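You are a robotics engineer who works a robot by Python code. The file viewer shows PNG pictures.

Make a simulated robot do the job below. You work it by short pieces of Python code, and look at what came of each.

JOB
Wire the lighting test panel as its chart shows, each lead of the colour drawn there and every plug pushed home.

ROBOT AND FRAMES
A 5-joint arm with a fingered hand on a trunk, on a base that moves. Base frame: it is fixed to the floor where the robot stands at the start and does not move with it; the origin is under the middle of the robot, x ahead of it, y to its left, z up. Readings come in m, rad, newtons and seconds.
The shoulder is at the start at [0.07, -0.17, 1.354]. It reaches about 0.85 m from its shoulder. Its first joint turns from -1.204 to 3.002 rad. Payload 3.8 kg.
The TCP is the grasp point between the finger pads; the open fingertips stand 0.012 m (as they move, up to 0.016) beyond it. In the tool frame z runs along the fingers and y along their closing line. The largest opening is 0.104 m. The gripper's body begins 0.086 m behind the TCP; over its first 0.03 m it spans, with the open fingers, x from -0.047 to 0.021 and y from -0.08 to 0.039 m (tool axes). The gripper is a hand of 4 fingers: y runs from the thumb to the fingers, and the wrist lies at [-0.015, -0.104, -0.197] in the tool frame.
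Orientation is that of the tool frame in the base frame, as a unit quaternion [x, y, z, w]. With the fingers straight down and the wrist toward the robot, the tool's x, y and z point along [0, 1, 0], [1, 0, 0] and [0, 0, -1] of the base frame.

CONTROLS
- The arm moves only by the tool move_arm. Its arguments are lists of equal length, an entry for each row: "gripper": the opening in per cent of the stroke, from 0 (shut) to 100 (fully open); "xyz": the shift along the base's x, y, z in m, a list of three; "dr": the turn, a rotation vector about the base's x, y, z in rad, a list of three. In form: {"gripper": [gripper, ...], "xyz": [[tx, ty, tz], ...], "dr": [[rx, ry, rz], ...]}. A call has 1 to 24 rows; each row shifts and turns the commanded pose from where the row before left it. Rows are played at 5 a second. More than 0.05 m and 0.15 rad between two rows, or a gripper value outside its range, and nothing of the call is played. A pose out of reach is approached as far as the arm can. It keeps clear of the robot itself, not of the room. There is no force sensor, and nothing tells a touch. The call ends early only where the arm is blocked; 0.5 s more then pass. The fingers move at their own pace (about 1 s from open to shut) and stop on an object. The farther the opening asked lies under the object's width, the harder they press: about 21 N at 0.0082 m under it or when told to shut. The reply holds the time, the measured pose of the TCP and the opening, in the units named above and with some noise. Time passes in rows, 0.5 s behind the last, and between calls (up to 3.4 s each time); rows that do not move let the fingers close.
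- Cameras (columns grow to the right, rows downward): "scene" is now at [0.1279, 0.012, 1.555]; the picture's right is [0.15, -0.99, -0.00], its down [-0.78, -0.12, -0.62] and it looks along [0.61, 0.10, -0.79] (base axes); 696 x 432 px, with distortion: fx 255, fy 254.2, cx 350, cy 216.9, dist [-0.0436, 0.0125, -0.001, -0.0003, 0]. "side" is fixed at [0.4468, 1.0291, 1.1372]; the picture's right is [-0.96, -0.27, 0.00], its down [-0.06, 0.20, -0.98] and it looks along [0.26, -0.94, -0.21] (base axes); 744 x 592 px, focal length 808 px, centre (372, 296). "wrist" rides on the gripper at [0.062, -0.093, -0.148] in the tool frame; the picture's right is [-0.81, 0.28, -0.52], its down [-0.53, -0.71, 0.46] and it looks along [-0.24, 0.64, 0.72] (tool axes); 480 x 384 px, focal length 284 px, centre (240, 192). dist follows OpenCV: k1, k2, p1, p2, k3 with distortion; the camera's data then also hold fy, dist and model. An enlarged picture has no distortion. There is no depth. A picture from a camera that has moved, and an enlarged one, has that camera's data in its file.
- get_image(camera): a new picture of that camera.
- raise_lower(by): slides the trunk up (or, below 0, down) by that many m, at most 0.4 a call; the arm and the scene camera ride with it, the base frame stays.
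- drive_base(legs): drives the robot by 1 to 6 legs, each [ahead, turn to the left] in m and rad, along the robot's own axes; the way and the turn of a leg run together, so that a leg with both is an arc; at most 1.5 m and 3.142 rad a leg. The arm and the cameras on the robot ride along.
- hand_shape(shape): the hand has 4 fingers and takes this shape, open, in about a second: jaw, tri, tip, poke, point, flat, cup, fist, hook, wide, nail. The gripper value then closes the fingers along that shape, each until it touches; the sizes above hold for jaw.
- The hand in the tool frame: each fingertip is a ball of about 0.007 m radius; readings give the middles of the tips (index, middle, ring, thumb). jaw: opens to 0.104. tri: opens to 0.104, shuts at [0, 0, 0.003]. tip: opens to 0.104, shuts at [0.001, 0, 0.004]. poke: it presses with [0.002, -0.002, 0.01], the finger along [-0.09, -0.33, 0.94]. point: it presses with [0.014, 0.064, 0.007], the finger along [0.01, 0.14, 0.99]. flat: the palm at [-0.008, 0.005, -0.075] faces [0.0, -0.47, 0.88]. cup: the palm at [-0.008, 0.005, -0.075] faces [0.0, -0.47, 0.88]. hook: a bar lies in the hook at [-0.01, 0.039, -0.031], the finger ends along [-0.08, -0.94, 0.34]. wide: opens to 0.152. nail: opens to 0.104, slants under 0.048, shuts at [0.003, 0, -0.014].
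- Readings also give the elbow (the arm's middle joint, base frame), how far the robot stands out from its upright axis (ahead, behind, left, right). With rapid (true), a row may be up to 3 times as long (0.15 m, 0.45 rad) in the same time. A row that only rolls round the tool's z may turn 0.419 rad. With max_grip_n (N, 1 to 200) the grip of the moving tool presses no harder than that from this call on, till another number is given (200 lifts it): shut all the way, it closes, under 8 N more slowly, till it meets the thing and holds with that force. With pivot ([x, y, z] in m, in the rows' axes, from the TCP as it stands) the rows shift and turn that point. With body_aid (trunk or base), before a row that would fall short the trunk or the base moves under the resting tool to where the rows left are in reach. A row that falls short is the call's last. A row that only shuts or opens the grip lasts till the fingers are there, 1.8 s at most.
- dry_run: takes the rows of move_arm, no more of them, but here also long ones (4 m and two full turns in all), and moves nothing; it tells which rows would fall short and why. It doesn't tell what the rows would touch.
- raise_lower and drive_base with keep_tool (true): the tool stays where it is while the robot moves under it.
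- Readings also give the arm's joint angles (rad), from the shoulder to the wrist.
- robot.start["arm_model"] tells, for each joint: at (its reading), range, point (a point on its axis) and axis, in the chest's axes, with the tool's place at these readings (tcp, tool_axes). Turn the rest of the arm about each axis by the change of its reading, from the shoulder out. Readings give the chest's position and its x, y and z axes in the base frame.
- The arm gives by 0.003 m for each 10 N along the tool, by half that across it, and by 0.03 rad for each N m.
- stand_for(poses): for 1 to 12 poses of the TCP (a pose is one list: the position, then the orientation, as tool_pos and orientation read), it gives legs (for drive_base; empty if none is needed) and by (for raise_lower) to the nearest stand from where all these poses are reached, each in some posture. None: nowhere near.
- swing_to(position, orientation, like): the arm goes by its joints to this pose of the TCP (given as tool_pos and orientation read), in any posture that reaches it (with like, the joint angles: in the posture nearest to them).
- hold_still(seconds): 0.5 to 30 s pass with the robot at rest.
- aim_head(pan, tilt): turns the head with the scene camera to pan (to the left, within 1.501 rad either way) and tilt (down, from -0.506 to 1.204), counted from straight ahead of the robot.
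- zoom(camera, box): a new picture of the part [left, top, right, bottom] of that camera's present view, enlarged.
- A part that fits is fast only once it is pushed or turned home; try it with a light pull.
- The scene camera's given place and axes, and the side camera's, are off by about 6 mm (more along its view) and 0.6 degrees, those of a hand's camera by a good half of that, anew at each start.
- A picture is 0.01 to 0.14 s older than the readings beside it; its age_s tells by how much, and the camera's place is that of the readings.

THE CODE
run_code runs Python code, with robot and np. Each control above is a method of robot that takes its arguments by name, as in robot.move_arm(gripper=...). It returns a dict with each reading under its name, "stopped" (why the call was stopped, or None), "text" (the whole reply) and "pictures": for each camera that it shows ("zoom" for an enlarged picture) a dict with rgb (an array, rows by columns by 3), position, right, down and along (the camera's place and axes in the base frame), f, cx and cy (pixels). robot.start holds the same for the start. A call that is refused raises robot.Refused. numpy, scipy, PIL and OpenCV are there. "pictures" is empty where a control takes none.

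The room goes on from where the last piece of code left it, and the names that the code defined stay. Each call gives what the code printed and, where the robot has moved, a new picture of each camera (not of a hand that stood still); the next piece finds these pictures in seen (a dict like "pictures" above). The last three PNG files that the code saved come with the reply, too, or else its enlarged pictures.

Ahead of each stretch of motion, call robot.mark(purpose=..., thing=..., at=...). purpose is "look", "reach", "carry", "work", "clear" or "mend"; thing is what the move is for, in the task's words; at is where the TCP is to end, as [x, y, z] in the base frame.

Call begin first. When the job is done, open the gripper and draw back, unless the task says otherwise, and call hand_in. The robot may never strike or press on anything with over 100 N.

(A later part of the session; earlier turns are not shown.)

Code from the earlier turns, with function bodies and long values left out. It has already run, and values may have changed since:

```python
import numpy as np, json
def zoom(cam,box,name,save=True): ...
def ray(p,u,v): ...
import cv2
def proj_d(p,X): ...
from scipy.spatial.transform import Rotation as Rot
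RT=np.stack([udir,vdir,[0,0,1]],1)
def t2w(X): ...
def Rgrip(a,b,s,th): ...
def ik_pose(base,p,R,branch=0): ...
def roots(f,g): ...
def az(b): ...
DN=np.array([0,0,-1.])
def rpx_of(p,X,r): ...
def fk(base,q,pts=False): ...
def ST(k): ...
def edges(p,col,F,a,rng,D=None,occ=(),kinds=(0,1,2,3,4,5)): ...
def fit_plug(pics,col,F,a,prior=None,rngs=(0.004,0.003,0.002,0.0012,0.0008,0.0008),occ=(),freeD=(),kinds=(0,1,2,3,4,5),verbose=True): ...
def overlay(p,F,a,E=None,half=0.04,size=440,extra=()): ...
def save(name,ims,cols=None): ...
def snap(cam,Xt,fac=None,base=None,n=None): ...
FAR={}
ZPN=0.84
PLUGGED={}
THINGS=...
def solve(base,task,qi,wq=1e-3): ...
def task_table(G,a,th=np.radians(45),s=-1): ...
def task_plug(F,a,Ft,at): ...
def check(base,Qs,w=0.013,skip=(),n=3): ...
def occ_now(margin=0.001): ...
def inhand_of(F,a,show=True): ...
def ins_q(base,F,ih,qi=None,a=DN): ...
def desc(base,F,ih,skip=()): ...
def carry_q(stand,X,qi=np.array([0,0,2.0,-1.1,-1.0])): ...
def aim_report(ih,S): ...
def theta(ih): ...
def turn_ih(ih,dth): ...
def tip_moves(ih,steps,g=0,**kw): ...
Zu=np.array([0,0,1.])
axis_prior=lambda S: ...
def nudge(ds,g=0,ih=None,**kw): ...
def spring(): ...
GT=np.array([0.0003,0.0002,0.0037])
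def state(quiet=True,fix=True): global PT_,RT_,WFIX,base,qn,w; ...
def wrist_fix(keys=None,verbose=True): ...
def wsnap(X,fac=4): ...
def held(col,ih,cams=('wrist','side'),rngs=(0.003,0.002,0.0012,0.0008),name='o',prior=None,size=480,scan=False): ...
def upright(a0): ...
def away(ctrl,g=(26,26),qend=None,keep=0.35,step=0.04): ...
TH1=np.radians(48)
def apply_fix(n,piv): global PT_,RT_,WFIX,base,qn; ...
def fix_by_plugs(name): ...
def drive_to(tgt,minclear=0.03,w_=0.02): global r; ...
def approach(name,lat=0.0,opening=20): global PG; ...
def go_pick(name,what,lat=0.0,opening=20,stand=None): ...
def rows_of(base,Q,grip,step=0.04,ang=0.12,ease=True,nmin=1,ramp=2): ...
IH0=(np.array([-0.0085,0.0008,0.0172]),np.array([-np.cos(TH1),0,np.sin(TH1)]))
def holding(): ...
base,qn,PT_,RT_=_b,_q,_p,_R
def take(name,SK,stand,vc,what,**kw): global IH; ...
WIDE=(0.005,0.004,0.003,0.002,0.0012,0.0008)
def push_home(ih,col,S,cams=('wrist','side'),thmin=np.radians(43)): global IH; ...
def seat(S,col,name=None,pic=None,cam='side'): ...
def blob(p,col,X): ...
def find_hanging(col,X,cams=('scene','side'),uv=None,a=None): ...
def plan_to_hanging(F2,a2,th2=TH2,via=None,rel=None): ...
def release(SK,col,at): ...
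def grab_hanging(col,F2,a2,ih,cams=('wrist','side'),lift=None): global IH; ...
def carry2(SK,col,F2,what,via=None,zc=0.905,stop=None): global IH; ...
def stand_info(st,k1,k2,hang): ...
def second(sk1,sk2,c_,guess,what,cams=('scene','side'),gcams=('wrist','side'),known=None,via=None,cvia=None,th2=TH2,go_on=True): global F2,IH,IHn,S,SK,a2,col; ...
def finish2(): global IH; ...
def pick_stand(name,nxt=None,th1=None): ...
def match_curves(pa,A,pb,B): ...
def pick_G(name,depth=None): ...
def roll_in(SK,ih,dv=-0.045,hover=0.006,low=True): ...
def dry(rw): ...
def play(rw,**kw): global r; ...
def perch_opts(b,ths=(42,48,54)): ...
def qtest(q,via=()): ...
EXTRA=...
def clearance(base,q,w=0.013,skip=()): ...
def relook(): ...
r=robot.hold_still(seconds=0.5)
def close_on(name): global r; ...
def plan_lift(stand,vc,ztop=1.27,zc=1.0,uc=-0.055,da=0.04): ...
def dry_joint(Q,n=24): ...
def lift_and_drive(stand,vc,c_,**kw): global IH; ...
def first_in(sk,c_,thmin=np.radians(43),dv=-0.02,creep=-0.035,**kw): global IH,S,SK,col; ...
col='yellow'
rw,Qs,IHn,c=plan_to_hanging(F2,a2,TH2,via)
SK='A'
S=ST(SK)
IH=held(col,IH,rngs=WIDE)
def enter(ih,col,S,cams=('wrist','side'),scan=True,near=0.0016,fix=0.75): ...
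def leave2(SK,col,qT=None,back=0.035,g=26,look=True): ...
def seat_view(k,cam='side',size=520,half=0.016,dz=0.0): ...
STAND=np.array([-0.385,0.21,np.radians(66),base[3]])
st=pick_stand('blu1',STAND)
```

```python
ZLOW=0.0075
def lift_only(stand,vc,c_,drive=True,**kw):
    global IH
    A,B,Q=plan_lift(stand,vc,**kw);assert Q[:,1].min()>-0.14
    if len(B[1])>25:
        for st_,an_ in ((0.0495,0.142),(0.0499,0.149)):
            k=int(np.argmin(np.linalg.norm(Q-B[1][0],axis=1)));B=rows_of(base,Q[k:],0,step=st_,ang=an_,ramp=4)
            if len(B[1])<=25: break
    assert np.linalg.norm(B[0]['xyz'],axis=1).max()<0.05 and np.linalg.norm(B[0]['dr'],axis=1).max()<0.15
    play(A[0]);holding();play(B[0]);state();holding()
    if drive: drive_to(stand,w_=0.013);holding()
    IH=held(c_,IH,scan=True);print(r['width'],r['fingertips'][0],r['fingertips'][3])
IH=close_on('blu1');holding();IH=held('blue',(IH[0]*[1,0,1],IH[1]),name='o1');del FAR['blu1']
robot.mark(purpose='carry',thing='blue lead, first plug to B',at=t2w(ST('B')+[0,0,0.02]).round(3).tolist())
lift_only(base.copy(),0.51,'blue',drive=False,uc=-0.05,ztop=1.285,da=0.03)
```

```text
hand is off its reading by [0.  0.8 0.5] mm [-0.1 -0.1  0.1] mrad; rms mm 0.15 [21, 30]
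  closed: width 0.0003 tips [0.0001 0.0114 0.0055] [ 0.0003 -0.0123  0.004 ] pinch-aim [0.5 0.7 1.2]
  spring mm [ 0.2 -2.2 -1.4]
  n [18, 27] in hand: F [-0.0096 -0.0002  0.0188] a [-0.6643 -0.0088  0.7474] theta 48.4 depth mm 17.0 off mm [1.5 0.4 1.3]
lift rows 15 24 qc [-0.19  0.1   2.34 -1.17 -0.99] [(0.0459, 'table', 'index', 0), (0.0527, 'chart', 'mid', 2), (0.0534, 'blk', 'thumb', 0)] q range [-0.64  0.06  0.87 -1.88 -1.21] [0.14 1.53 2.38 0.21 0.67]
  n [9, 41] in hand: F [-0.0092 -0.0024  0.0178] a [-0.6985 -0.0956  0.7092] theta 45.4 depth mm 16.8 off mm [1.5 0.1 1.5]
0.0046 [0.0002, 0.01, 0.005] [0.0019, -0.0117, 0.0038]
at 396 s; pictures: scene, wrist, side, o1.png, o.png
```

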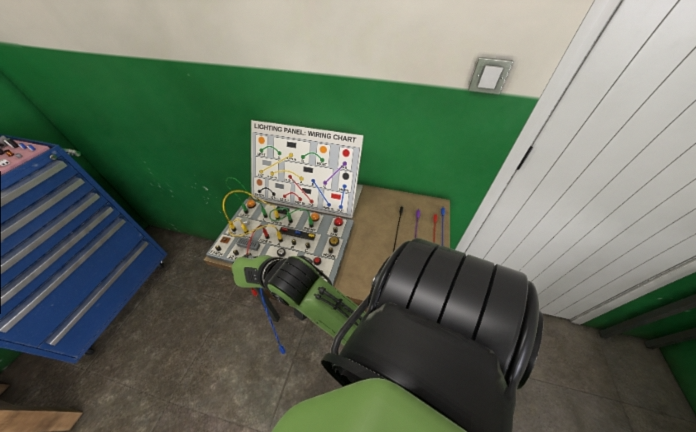

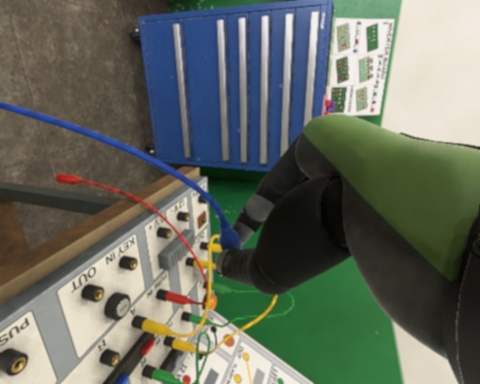

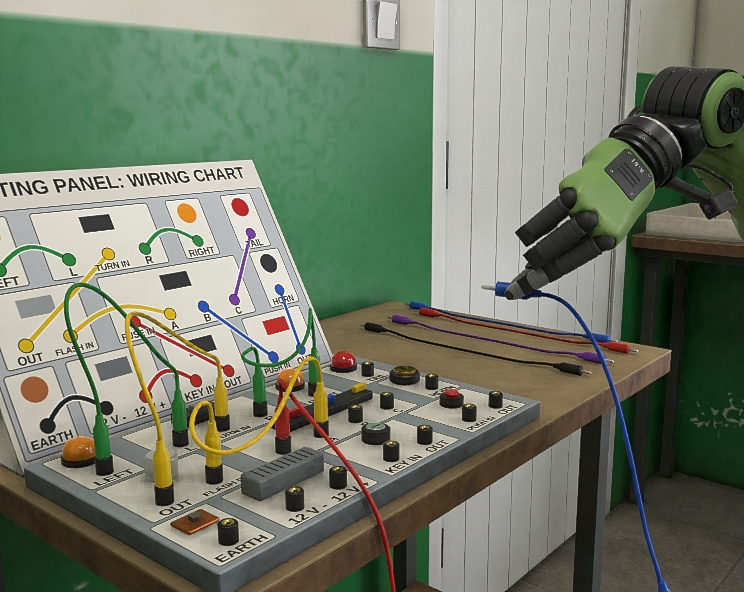

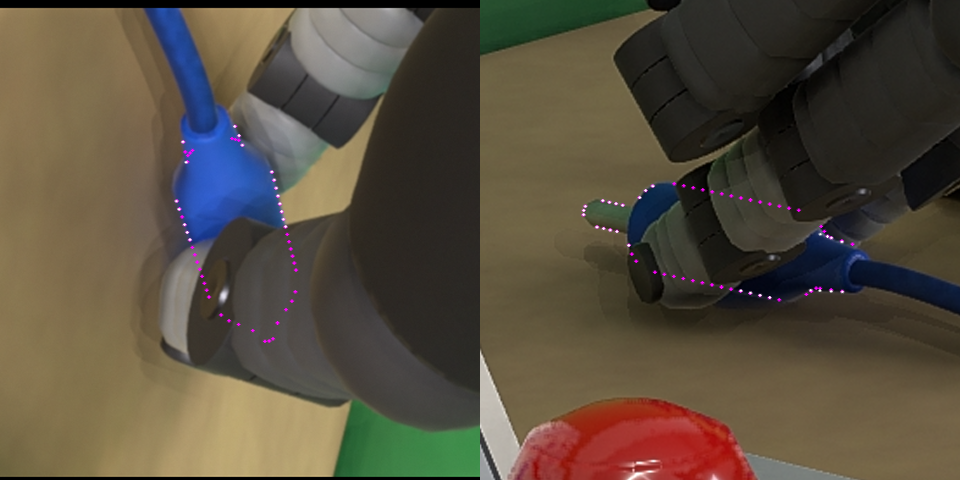

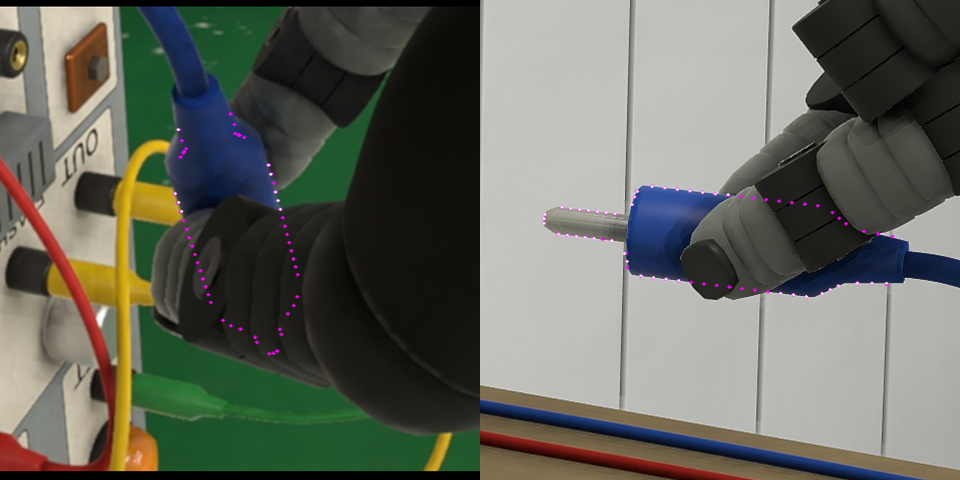

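```python
def push_home(ih,col,S,cams=('wrist','side'),thmin=np.radians(43),scam='side'):
    global IH
    robot.mark(purpose='work',thing=f'{col} plug in {SK}',at=t2w(S+Zu*0.02).round(3).tolist())
    give=az(base[2]+0.25);T=PT_+RT_@(ih[0]+ih[1]*0.013);a0=RT_@ih[1];z0=T[2]-S[2];dth=max(0,thmin-theta(ih));n=4 if dth<0.1 else 6;st=[]
    T0=np.array([T[0],T[1],S[2]])
    for f in np.linspace(0,1,n+1)[1:]:
        g_=min(1,f*2);st.append((T0*(1-g_)+S*g_+Zu*(z0-0.012*f)-give*0.0018*f,a0*(1-g_)+DN*g_,dth*f))
    ih=tip_moves(ih,st);ih=(ih[0]-ih[1]*0.0015,ih[1]);ih=held(col,ih,cams,name='o1',rngs=WIDE,prior=axis_prior(S));ims=[cv2.resize(i,(400,400)) for i in held.ims];T=aim_report(ih,S);a0=RT_@ih[1];IH=ih
    if T[2]-S[2]>-0.0055 or min(held.n)<8: print('NOT PUSHED');return False
    c=upright(a0);c*=min(1,0.0025/np.linalg.norm(c));left=max(0,T[2]-S[2]+0.013)
    nudge([c*0.7+[0,0,-0.001],c*0.3+[0,0,-left/2]-give*0.0003,[0,0,-left/2]-give*0.0003,[0,0,-0.0018]-give*0.0003]);s2=spring();ims.append(seat(S,col,cam=scam));save('o1',ims)
    if seat.gap>0.0006: print('NOT HOME');return False
    nudge([-s2*0.5,-s2*0.5+[0,0,0.002],[0,0,0.0022]]);s3=spring();ims.append(seat(S,col,cam=scam));save('o1',ims);push_home.s3=s3
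    return seat.gap<0.0006
def ease(g):
    """take the pull off, then open"""
    s3=getattr(push_home,'s3',np.zeros(3));d=-np.array([s3[0],s3[1],max(s3[2],0)])+[0,0,-0.002]
    T=PT_+RT_@(IH[0]+IH[1]*0.013);q=solve(base,task_plug(T+d-RT_@IH[1]*0.013,RT_@IH[1],*IH),qn);p,R=fk(base,q)
    play(dict(gripper=[0,0,g],xyz=[(RT@(p-PT_)).tolist(),[0,0,0],[0,0,0]],dr=[(RT@Rot.from_matrix(R@RT_.T).as_rotvec()).tolist(),[0,0,0],[0,0,0]]));push_home.s3=np.zeros(3)
def release(SK,col,at,g=26):
    robot.mark(purpose='clear',thing=f'{col} plug in {SK}',at=t2w(at).round(3).tolist());ease(g);state();PLUGGED[SK]=col
_held0=held
def first_in(sk,c_,thmin=np.radians(43),dv=-0.02,creep=-0.035,**kw):
    global SK,S,col,IH
    SK=sk;S=ST(SK);col=c_;state();IH=held(col,IH,scan=True);d=(IH[0]-GT)@IH[1];IH=(IH[0]-IH[1]*(d-np.clip(d,0.015,0.0185)),IH[1])
    if held.n[0]<14: at=IH[1]*[1,0,1];IH=(IH[0]*[1,0,1],at/np.linalg.norm(at))
    i2=turn_ih(IH,creep)
    for dd in (0,0.006,0.012,-0.006):
        rw,Qs,c=roll_in(SK,i2,dv=dv+dd,**kw);assert c[0][0]>0.008
        if dry(rw) is None: break
    play(rw);state(False);holding();IH,ok=enter(i2,col,S)
    if ok: ok=push_home(IH,col,S,thmin=thmin);print('home',ok)
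    return ok
ok=first_in('B','blue',dv=-0.015);print(ok)
```

```text
n [13, 46] in hand: F [-0.0109 -0.0018  0.0175] a [-0.7174 -0.0374  0.6956] theta 44.1 depth mm 17.8 off mm [ 0.8 -0.3  0.8]
  roll in 20 [(0.0277, 'fuses', 'index', 20), (0.0345, 'RIGHT', 'mid', 20), (0.0362, 'A', 'index', 19)]
  wrist fix mm [-0.5  1.9 -0.6] ['C', 'KEY'] rms 0.07
t 404.4 base [-0.4002  0.142   1.2554  1.3523] q [-0.174  0.593  1.651 -0.567  1.784] pinch [0.1245 0.5172 0.8914] w 0.005 tips [0.0015, 0.0103, 0.0042] [-0.0009, -0.0124, 0.0035]
  n [21, 55] in hand: F [-0.0091  0.0008  0.0166] a [-0.7433  0.0695  0.6654] theta 41.8 depth mm 15.6 off mm [2.2 0.8 2.3]
tip - socket mm [0.6  1.4  8.56] tilt deg [3.9 0.4]
  clear [(0.0151, 'fuses', 'ring', 3), (0.0255, 'C', 'ring', 3)]
  t 408.3 off plan mm [-0.24  0.19  5.04] mrad [10.1 -0.1  3. ] tips [0.0023, 0.0095, 0.0054] [0.0042, -0.011, 0.0028]
  n [7, 19] in hand: F [-0.0088  0.0001  0.0177] a [-0.6937  0.0376  0.7193] theta 46.0 depth mm 18.2 off mm [0.6 0.1 0.5]
tip - socket mm [-1.65  2.36  0.12] tilt deg [-1.3  4.6]
NOT ENTERED
False
at 408 s; pictures: scene, wrist, side, o.png
```

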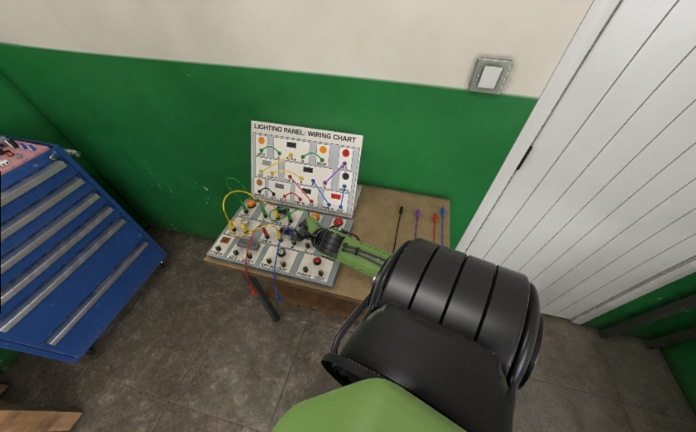

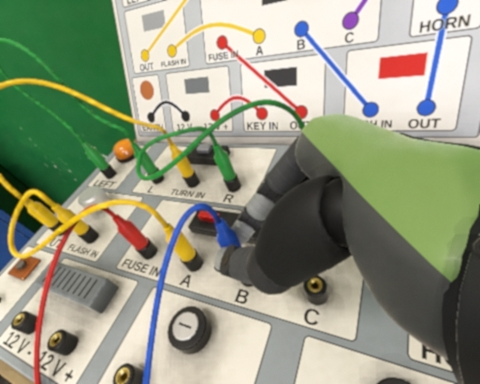

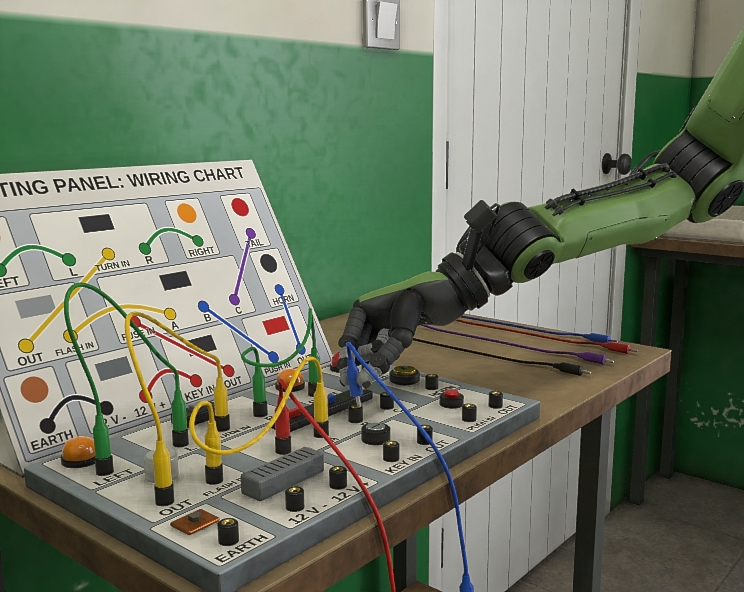

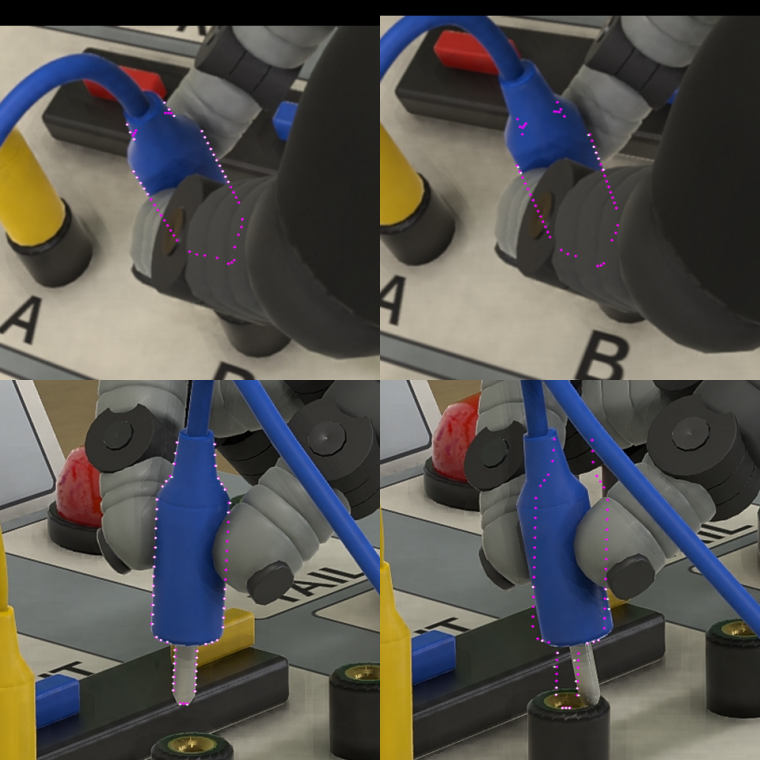

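```python
import time
def tilt_ih(ih,dy):
    """turn the plug about the pinch toward tool y"""
    ax=np.cross(ih[1],[0,1,0]);ax/=np.linalg.norm(ax);R=Rot.from_rotvec(ax*dy);return GT+R.apply(ih[0]-GT),R.apply(ih[1])
def held2(col,ih,cams=('wrist','side'),dths=(-0.1,0,0.1),dys=(-0.15,0,0.15),name='o'):
    F=PT_+RT_@ih[0];a=RT_@ih[1];ps=[wsnap(F-a*0.008) if c=='wrist' else snap(c,F-a*0.008) for c in cams];occ=occ_now(-0.001);best=None
    for d in dths:
        for dy in dys:
            i2=tilt_ih(turn_ih(ih,d),dy)
            try: F,a,E=fit_plug(ps,col,PT_+RT_@i2[0],RT_@i2[1],occ=occ,rngs=(0.003,0.002,0.0012,0.0008),verbose=False)
            except Exception: continue
            n=sum(len(edges(p,col,F,a,0.0005,occ=occ,kinds=(0,1,2,4))) for p in ps)
            if best is None or n>best[0]: best=(n,F,a,E)
    n,F,a,E=best;held.n=[len(e) for e in E];print('  n',held.n,end=' ');ih=inhand_of(F,a);held.ims=[overlay(p,F,a,e,size=480,half=0.034) for p,e in zip(ps,E)];save(name,held.ims);return ih
robot.mark(purpose='mend',thing='blue plug that missed B',at=t2w(S+Zu*0.035).round(3).tolist())
s=spring();IH=nudge([[0,0,0.005],[0,0,0.005]]);holding()
t0=time.time();IH=held2(col,tilt_ih(IH,-0.1));aim_report(IH,S);print(time.time()-t0)
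t0=time.time();IH=held(col,IH);aim_report(IH,S);print(time.time()-t0)
```

```text
spring mm [ 1.  -1.6 -5.2]
  clear [(0.0247, 'fuses', 'ring', 0), (0.0345, 'C', 'ring', 0)]
  t 409.3 off plan mm [ 0.89 -0.64 -4.2 ] mrad [-12.5  -1.6  -1.8] tips [0.0011, 0.0098, 0.0052] [0.0013, -0.012, 0.0031]
  n [17, 52] in hand: F [-0.0126  0.      0.0167] a [-0.8146  0.0135  0.5799] theta 35.4 depth mm 18.5 off mm [1.3 0.9 1.8]
tip - socket mm [-0.57 -4.38  3.77] tilt deg [-1.5 -6.7]
15.256451845169067
  n [17, 50] in hand: F [-0.0129  0.0002  0.0166] a [-0.8161  0.0151  0.5777] theta 35.3 depth mm 18.7 off mm [1.2 1.  1.7]
tip - socket mm [-0.4  -4.61  3.61] tilt deg [-1.4 -6.9]
4.09565281867981
at 410 s; pictures: scene, wrist, side, o.png
```

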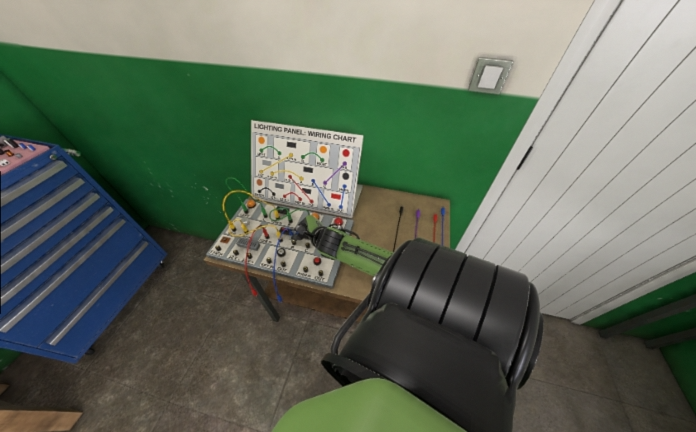

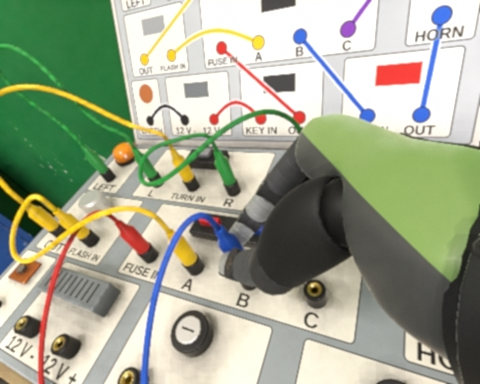

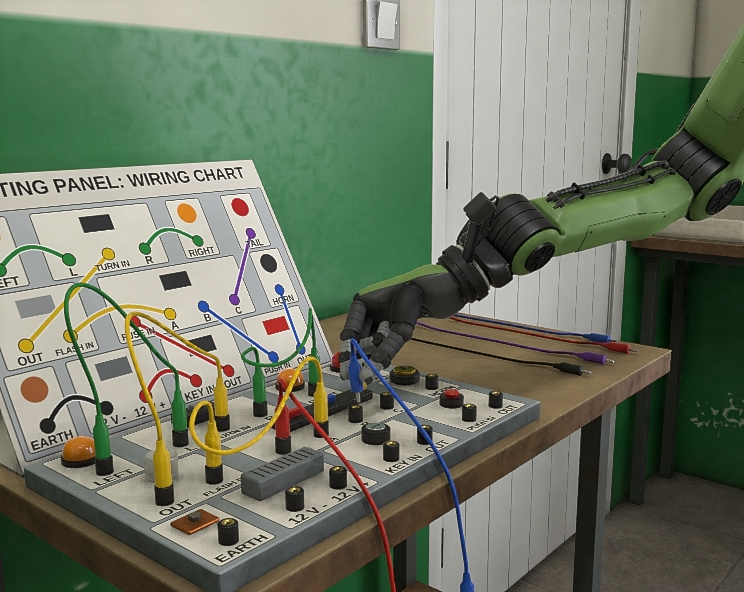

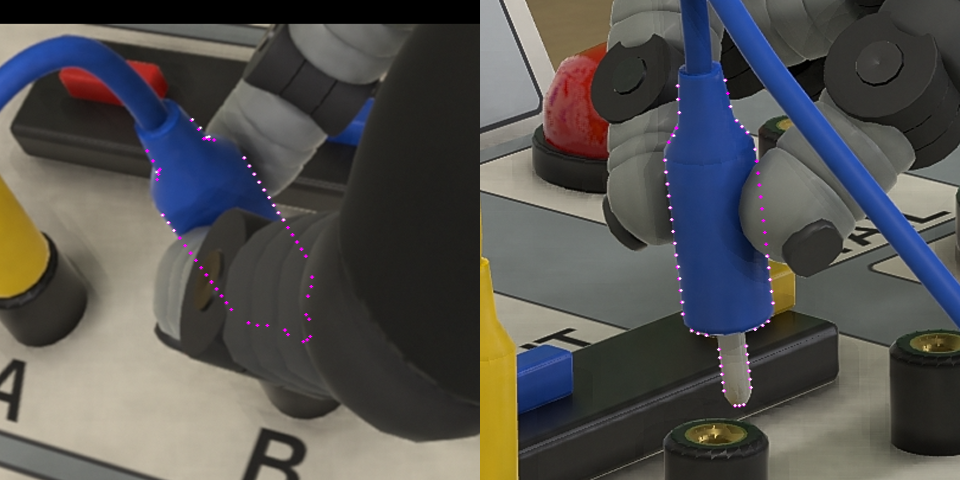

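```python
robot.mark(purpose='carry',thing='blue lead, first plug to B',at=t2w(ST('B')+[0,0,0.02]).round(3).tolist())
state();IH,ok=enter(IH,col,S,scan=False,near=0.0,fix=0.5)
if ok: ok=push_home(IH,col,S);print('home',ok)
```

```text
n [17, 50] in hand: F [-0.0127  0.0001  0.0167] a [-0.8169  0.0138  0.5766] theta 35.2 depth mm 18.7 off mm [1.3 0.9 1.8]
tip - socket mm [-0.49 -4.56  3.67] tilt deg [-1.4 -6.9]
  clear [(0.0229, 'fuses', 'ring', 1), (0.0327, 'RIGHT', 'mid', 1)]
  t 410.4 off plan mm [-0.59  0.47 -0.11] mrad [ 3.7  4.4 -2.1] tips [0.0011, 0.0098, 0.0052] [0.0005, -0.0117, 0.0033]
  n [20, 54] in hand: F [-0.0124  0.0002  0.0167] a [-0.8145  0.0134  0.5801] theta 35.5 depth mm 18.0 off mm [1.4 0.9 2. ]
tip - socket mm [-0.67  0.84  3.18] tilt deg [-1. -3.]
  clear [(0.0147, 'fuses', 'ring', 3), (0.0254, 'C', 'ring', 3)]
  t 411.6 off plan mm [0.28 0.12 0.73] mrad [ 1.8  0.9 -1.8] tips [0.0011, 0.0098, 0.0052] [0.0005, -0.0117, 0.0033]
  n [21, 55] in hand: F [-0.012  -0.      0.0163] a [-0.8205  0.0035  0.5716] theta 34.9 depth mm 17.4 off mm [1.4 0.9 2.1]
tip - socket mm [-0.01 -0.09 -3.18] tilt deg [-1.6 -3.6]
entered
  clear [(0.0087, 'fuses', 'ring', 5), (0.0192, 'C', 'ring', 5)]
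  t 413.3 off plan mm [0.34 0.83 3.61] mrad [11. -5.  6.] tips [0.0011, 0.0098, 0.0052] [0.0022, -0.0108, 0.0037]
  n [20, 44] in hand: F [-0.0082 -0.0002  0.0168] a [-0.721  -0.0024  0.693 ] theta 43.9 depth mm 15.7 off mm [1.5 0.3 1.5]
tip - socket mm [-0.05  0.02 -9.29] tilt deg [-0.2  1.4]
  clear [(0.0055, 'fuses', 'ring', 3), (0.0159, 'C', 'ring', 3)]
  t 414.4 off plan mm [-0.13  0.61  2.95] mrad [ 2.6  1.3 -1.8] tips [0.0011, 0.0098, 0.0052] [0.0022, -0.0108, 0.0037]
  spring mm [-0.2 -2.6 -7.9]
  seat gap mm 0.12 tilt [0.2 0. ] n 36 rim 6
  clear [(0.0122, 'fuses', 'ring', 0), (0.0224, 'C', 'ring', 0)]
  t 415.5 off plan mm [-0.05 -2.09 -9.5 ] mrad [-14.7   1.9   2. ] tips [0.0011, 0.0098, 0.0052] [-0.0001, -0.013, 0.003]
  spring mm [0.4 0.  1.5]
  seat gap mm 0.11 tilt [ 0.3 -0. ] n 36 rim 6
home True
at 415 s; pictures: scene, wrist, side, o.png, o1.png
```

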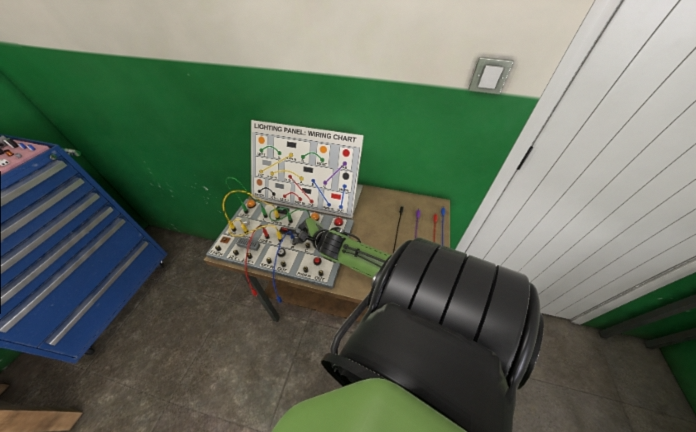

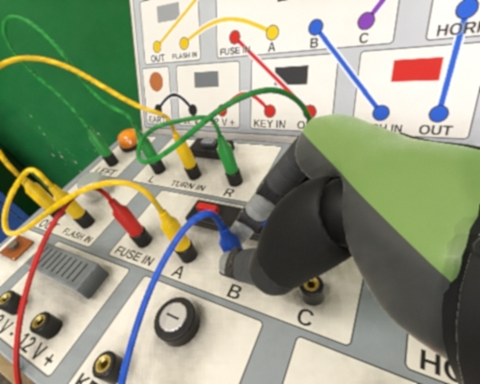

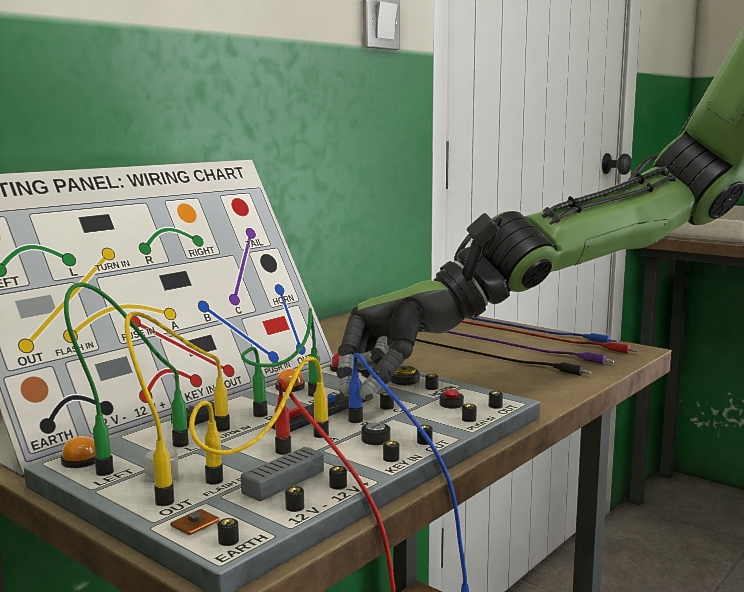

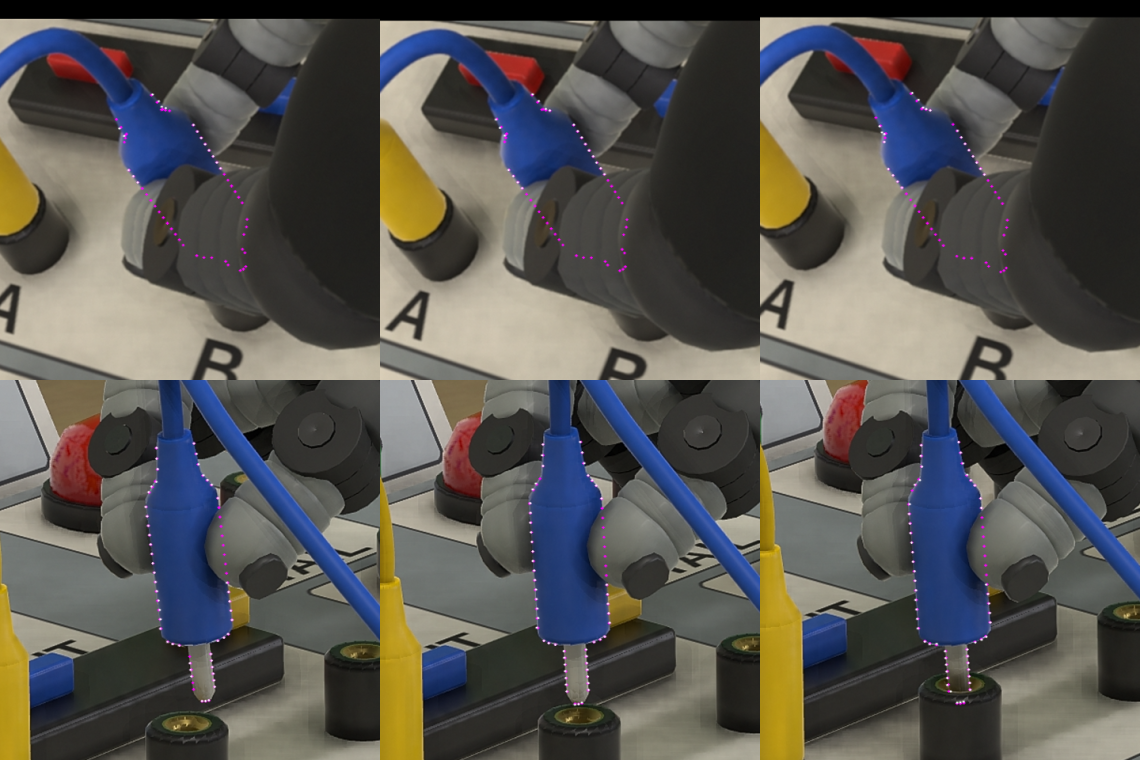

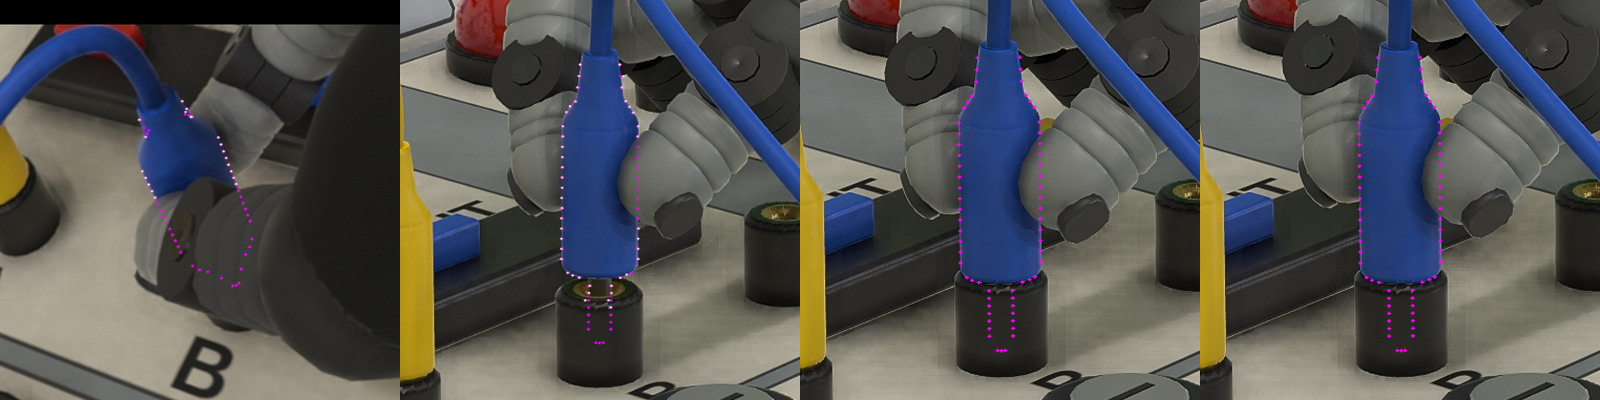

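```python
PLUGGED['B']='blue'
HB=find_hanging('blue',[-0.025,0.535,0.715])
vb=HB[0][1];EXTRA['bcord']=([[0.125,0.519,0.895],[0.115,0.525,0.915],[0.09,0.53,0.905],[0.0,vb,0.842],[-0.018,vb,0.80],[HB[0][0],vb,0.68]],0.005)
G,a=pick_G('pur');R=Rgrip(a,DN,-1,TH1)
for psi in (66,72,78):
    for cu in (-0.32,-0.36,-0.40):
        for cv,q in roots(lambda cv:ik_pose((cu,cv,np.radians(psi),base[3]),G-R@GT,R),np.arange(-0.36,0.3,0.02)):
            if q[1]<0.5: continue
            st=np.array([cu,cv,np.radians(psi),base[3]]);print('pick q',q.round(2),'carry',carry_q(st,np.array([-0.05,0.39,1.0])).round(2));stand_info(st,'TAIL','C',[-0.03,0.41,0.79])
```

```text
[array([353.4368, 216.1368]), array([32.2732, 20.5363])]
blob at [0.0048 0.5371 0.8508] [0.0875 0.0875]
hanging F [0.006  0.5347 0.8396] a [-0.3009 -0.2958 -0.9066] [12, 21]
pick q [-0.3   0.82  1.28 -0.13 -0.1 ] carry [ 0.14 -0.24  2.16 -1.64 -0.6 ]
[-0.32  -0.02   1.152  1.354] 
    TAIL b97 q[ 0.1  0.3  1.4 -0.7  1.4] (0.0002, 'lampT', 'index') see-9/20 
    hang b27 q[-0.1 -0.2  1.6 -0.5 -1.3] (0.0097, 'table', 'thumb') see-7/13 
    C b18 q[ 0.2  0.   1.4 -0.7 -1. ] (0.0164, 'fuses', 'thumb') see-35/15
pick q [-0.35  0.9   1.1   0.09 -0.01] carry [-0.18 -0.18  2.39 -1.28 -1.03]
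[-0.36   0.044  1.152  1.354] 
    TAIL b92 q[-0.   0.5  1.5 -0.7  1.6] (0.0004, 'lampT', 'index') see-9/20 
    hang b22 q[-0.2 -0.1  1.7 -0.5 -1.2] (0.0108, 'table', 'thumb') see-8/13 
    C b13 q[ 0.1  0.2  1.6 -0.7 -0.9] (0.0168, 'bcord', 'ring') see-29/15
pick q [-0.18  0.77  1.22 -0.22 -0.13] carry [ 0.11 -0.22  2.03 -1.18 -1.07]
[-0.32  -0.108  1.257  1.354] 
    TAIL b100 q[ 0.3  0.3  1.2 -0.6  1.4] (0.0001, 'lampT', 'index') see-6/21 
    hang b32 q[ 0.1 -0.1  1.3 -0.5 -1.2] (0.0086, 'table', 'thumb') see-18/13 
    C b21 q[ 0.4  0.1  1.1 -0.6 -1. ] (0.0159, 'fuses', 'thumb') see-39/15
pick q [-0.26  0.87  1.08 -0.03 -0.01] carry [-0.03 -0.1   2.2  -1.18 -1.05]
[-0.36  -0.045  1.257  1.354] 
    TAIL b95 q[ 0.1  0.5  1.3 -0.6  1.6] (0.0003, 'lampT', 'index') see-7/20 
    hang b27 q[-0.  -0.   1.5 -0.5 -1.1] (0.0096, 'table', 'thumb') see-15/13 
    C b16 q[ 0.3  0.2  1.3 -0.6 -0.8] (0.0169, 'fuses', 'thumb') see-38/15
pick q [-0.31  0.93  0.83  0.25  0.06] carry [-0.22  0.12  2.38 -1.18 -0.98]
[-0.4    0.036  1.257  1.354] 
    TAIL b89 q[-0.   0.6  1.4 -0.6  1.8] (0.0005, 'lampT', 'index') see-8/19 
    hang b23 q[-0.2  0.1  1.7 -0.5 -0.9] (0.0105, 'table', 'thumb') see-14/13 
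    C b10 q[ 0.1  0.3  1.5 -0.7 -0.6] (0.0156, 'B', 'mid') see-31/15
pick q [-0.3   0.92  0.23  0.84  0.05] carry [-0.18  0.33  2.49 -1.99 -0.41]
[-0.4    0.2    1.257  1.354] 
    TAIL b115 q[-0.6  1.1  1.3  0.1  2.1] (0.0002, 'lampT', 'index') see-0/22 
    hang b28 q[-0.7  0.4  1.9 -0.2 -0.7] (0.0094, 'table', 'thumb') see-14/13 
    C b17 q[-0.4  0.7  1.8 -0.5 -0.2] (0.0168, 'fuses', 'thumb') see-3/15
pick q [-0.05  0.74  1.09 -0.26 -0.15] carry [ 0.26 -0.11  1.8  -1.04 -1.08]
[-0.32  -0.192  1.361  1.354] 
    TAIL b102 q[ 0.5  0.4  0.9 -0.5  1.4] (0.0001, 'lampT', 'index') see-4/21 
    hang b35 q[ 0.3 -0.1  1.  -0.4 -1.1] (0.008, 'table', 'thumb') see-29/13 
    C b23 q[ 0.7  0.1  0.6 -0.4 -0.9] (0.0156, 'fuses', 'thumb') see-48/15
pick q [-0.18  0.85  1.01 -0.09 -0.01] carry [ 0.1   0.01  2.03 -1.09 -1.04]
[-0.36  -0.121  1.361  1.354] 
    TAIL b97 q[ 0.3  0.5  1.1 -0.6  1.6] (0.0002, 'lampT', 'index') see-5/20 
    hang b30 q[ 0.1  0.   1.3 -0.5 -1. ] (0.0089, 'table', 'thumb') see-21/13 
    C b18 q[ 0.5  0.2  1.  -0.5 -0.8] (0.0166, 'fuses', 'thumb') see-43/15
pick q [-0.24  0.92  0.81  0.15  0.08] carry [-0.07  0.18  2.2  -1.12 -0.96]
[-0.4   -0.05   1.361  1.354] 
    TAIL b91 q[ 0.1  0.6  1.2 -0.6  1.8] (0.0004, 'lampT', 'index') see-5/20 
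    hang b26 q[-0.1  0.1  1.5 -0.5 -0.9] (0.0098, 'table', 'thumb') see-11/13 
    C b12 q[ 0.3  0.4  1.3 -0.6 -0.6] (0.0167, 'bcord', 'ring') see-37/15
at 415 s; pictures: o.png
```

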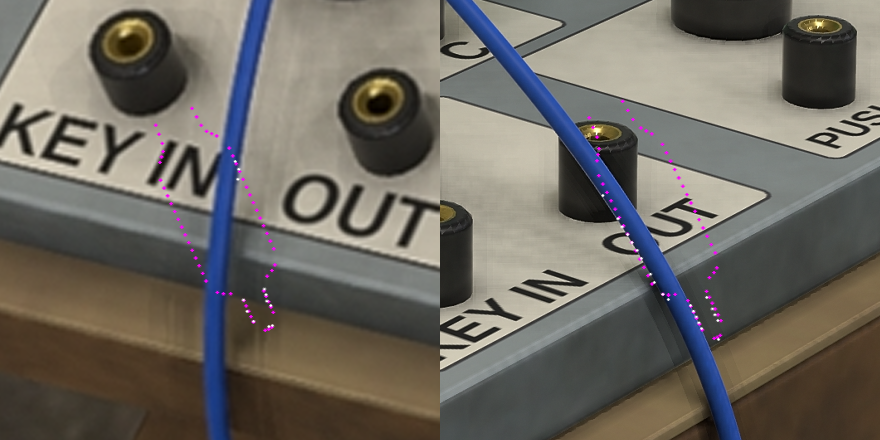

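```python
print(THINGS)
X0=np.array([-0.025,0.54,0.712]);pb1=snap('scene',X0);uv=blob(pb1,'blue',X0);d=ray(pb1,*uv);d=d[1] if isinstance(d,tuple) else d;t=(0.712-pb1['position'][2])/d[2];Xb=np.array(pb1['position'])+t*d;print('blue hanging about',Xb)
vb=Xb[1];EXTRA['bcord']=([[0.125,0.519,0.895],[0.115,0.528,0.915],[0.09,0.538,0.905],[0.0,vb,0.842],[-0.018,vb,0.80],[-0.026,vb,0.68]],0.005)
st=np.array([-0.40,0.036,np.radians(72),base[3]])
for st in (st,np.array([-0.39,0.016,np.radians(72),base[3]]),np.array([-0.40,-0.05,np.radians(78),base[3]])):
    stand_info(st,'C','TAIL',[-0.025,0.47,0.696]);print('   carry',carry_q(st,np.array([-0.05,0.45,1.0])).round(2))
    for k,ih in (('C',IH0),('TAIL',IHn)):
        q=ins_q(st,ST(k),ih);print('   ',k,clearance(st,q,0.027,skip=(k,))[:4])
    q=ins_q(st,np.array([-0.025,0.47,0.696]),IHn);print('   hang',clearance(st,q,0.03)[:3],qtest(q,[np.array([q[0],0.3,q[2],q[3],q[4]])]))
zoom('side',[300,330,470,440],'a1')
```

```text
{'lampL': ((0.2475, 0.752), 0.017, 0.867), 'lampR': ((0.2475, 0.491), 0.017, 0.867), 'lampT': ((0.2475, 0.4), 0.017, 0.867), 'can': ((0.162, 0.727), 0.014, 0.866), 'horn': ((0.163, 0.39), 0.02, 0.86), 'key': ((0.073, 0.546), 0.015, 0.858), 'button': ((0.073, 0.42), 0.014, 0.858)}
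blue hanging about [-0.0287  0.5344  0.712 ]
[-0.4    0.036  1.257  1.354] 
    C b99 q[ 0.   0.4  1.5 -0.7  1.5] (0.0107, 'fuses', 'index') see-9/20 
    hang b24 q[ 0.1  0.   1.  -0.1 -1. ] (0.0326, 'table', 'ring') see-12/10 
    TAIL b1 q[ 0.   0.5  1.4 -0.6 -0.4] (0.0133, 'lampT', 'index') see-30/18
   carry [-0.07  0.04  2.22 -1.14 -1.02]
    C [(0.0065, 'fuses', 'index'), (0.0149, 'horn', 'ring'), (0.022, 'panel', 'thumb'), (0.024, 'button', 'thumb')]
    TAIL [(0.0163, 'lampT', 'index'), (0.0211, 'horn', 'thumb'), (0.0229, 'panel', 'thumb'), (0.0322, 'fuses', 'index')]
   hang [(0.0326, 'table', 'ring'), (0.0341, 'bcord', 'index'), (0.0536, 'panel', 'wrist')] every row is in reach
[-0.39   0.016  1.257  1.354] 
    C b100 q[ 0.1  0.4  1.4 -0.7  1.5] (0.0107, 'fuses', 'index') see-8/20 
    hang b25 q[ 0.1  0.   1.  -0.1 -1. ] (0.0325, 'table', 'ring') see-10/10 
    TAIL b2 q[ 0.1  0.5  1.4 -0.6 -0.4] (0.0133, 'lampT', 'thumb') see-32/17
   carry [-0.02 -0.01  2.18 -1.14 -1.03]
    C [(0.0065, 'fuses', 'index'), (0.0153, 'horn', 'ring'), (0.022, 'panel', 'thumb'), (0.0238, 'button', 'thumb')]
    TAIL [(0.0164, 'lampT', 'thumb'), (0.0217, 'horn', 'thumb'), (0.0229, 'panel', 'thumb'), (0.0324, 'fuses', 'index')]
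   hang [(0.0325, 'table', 'ring'), (0.0343, 'bcord', 'index'), (0.0518, 'panel', 'wrist')] every row is in reach
[-0.4   -0.05   1.361  1.354] 
    C b101 q[ 0.2  0.4  1.2 -0.6  1.5] (0.0107, 'fuses', 'index') see-6/20 
    hang b27 q[ 0.3  0.1  0.7 -0.  -0.9] (0.0323, 'table', 'ring') see-13/10 
    TAIL b3 q[ 0.2  0.5  1.2 -0.6 -0.4] (0.0132, 'lampT', 'thumb') see-38/17
   carry [ 0.08  0.12  2.02 -1.07 -1.  ]
    C [(0.0065, 'fuses', 'index'), (0.0155, 'horn', 'ring'), (0.022, 'panel', 'thumb'), (0.0238, 'button', 'thumb')]
    TAIL [(0.0162, 'lampT', 'thumb'), (0.0219, 'horn', 'thumb'), (0.0229, 'panel', 'thumb'), (0.0325, 'fuses', 'index')]
   hang [(0.0323, 'table', 'ring'), (0.0347, 'bcord', 'index'), (0.0479, 'panel', 'wrist')] every row is in reach
at 415 s; pictures: scene, wrist, side, a1.png
```

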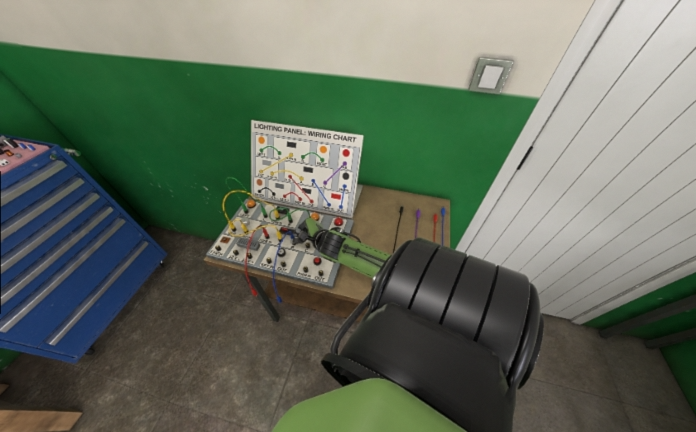

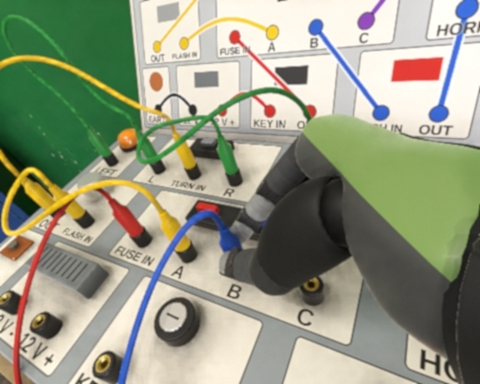

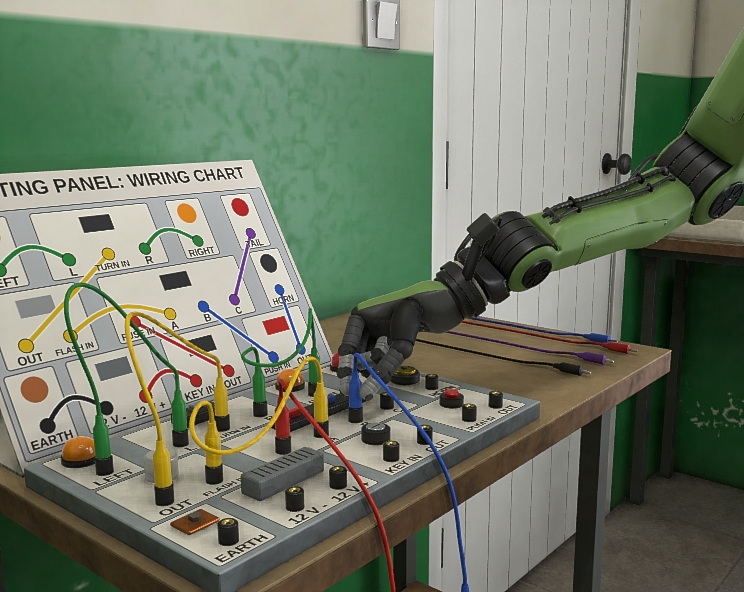

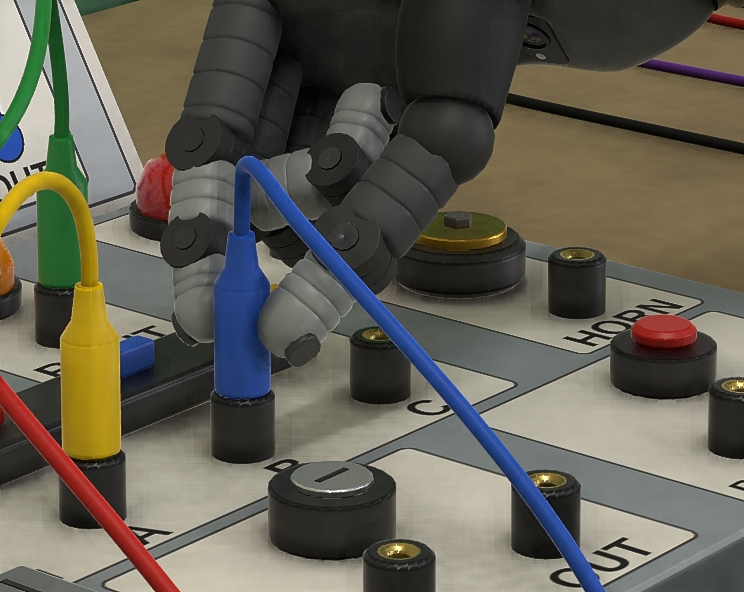

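```python
stP=np.array([-0.40,0.036,np.radians(72),base[3]]);G,a=pick_G('pur');qgP=solve(stP,task_table(G,a,TH1),np.array([-0.3,0.93,0.83,0.25,0.06]))
qT=carry_q(base,np.array([0.17,0.37,1.0]),qi=np.array([-0.25,0.8,1.9,-0.8,0.4]));pT=fk(base,qT);print(qT.round(2),pT[1].round(2));pT=pT[0]+pT[1]@GT
release('B','blue',pT);G0=PT_+RT_@GT;bh=np.array([RT_[0,2],RT_[1,2],0]);bh/=np.linalg.norm(bh)
rw,Qs=away([G0-bh*0.03+Zu*0.02,G0-bh*0.07+Zu*0.065,pT],qend=qT,keep=0.35);c=check(base,Qs[2:],0.027);print(c);assert c[0][0]>0.008
play(rw);state();save('o1',[seat(ST('B'),'blue')]);pb2=snap('scene',Xb)
go_pick('pur','purple lead for C to TAIL',stand=(stP,qgP));pb3=snap('scene',Xb)
```

```text
[-0.42  1.09  2.19 -1.25  0.37] [[-0.68  0.23  0.69]
 [ 0.13  0.97 -0.19]
 [-0.72 -0.04 -0.7 ]]
19 [(0.004, 'B', 'index', 0), (0.0059, 'fuses', 'index', 0), (0.0174, 'bcord', 'index', 0)]
[(0.0255, 'B', 'index', 0), (0.0278, 'bcord', 'index', 0), (0.0279, 'fuses', 'index', 0)]
  seat gap mm 0.15 tilt [ 1.  -0.4] n 45 rim 6
legs [[-0.016, 0.359], [-0.074, 0.0], [-0.016, -0.358]] max base u -0.398 hand u 0.049 0.167 clear (0.0764, 'bcord', 'index')
  landed [-0.4001  0.0371  1.2647  1.3537] wanted [-0.4     0.036   1.2566  1.3535] None
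  theta 47.5 yaw -0.002 tilt -0.0
  14 [(0.0132, 'pur', 'index', 13), (0.0209, 'table', 'index', 13), (0.0335, 'red2', 'thumb', 13)]
hand is off its reading by [ 0.7  1.2 -0.3] mm [-0.3 -0.1 -0.2] mrad; rms mm 0.11 [40, 30, 34]
t 429.5 base [-0.3994  0.0357  1.2645  1.3537] q [-0.323  0.941  0.826  0.26   0.084] pinch [0.378  0.1198 0.828 ] w 0.0201 tips [0.0002, 0.0165, 0.0036] [0.0002, -0.0177, 0.0028]
hand is off its reading by [0.1 1.4 0.3] mm [-0.2  0.  -0.1] mrad; rms mm 0.1 [29, 37]
  pinch - aim mm [-0.4  0.5 -0.3]
at 429 s; pictures: scene, wrist, side, o1.png, o.png
```

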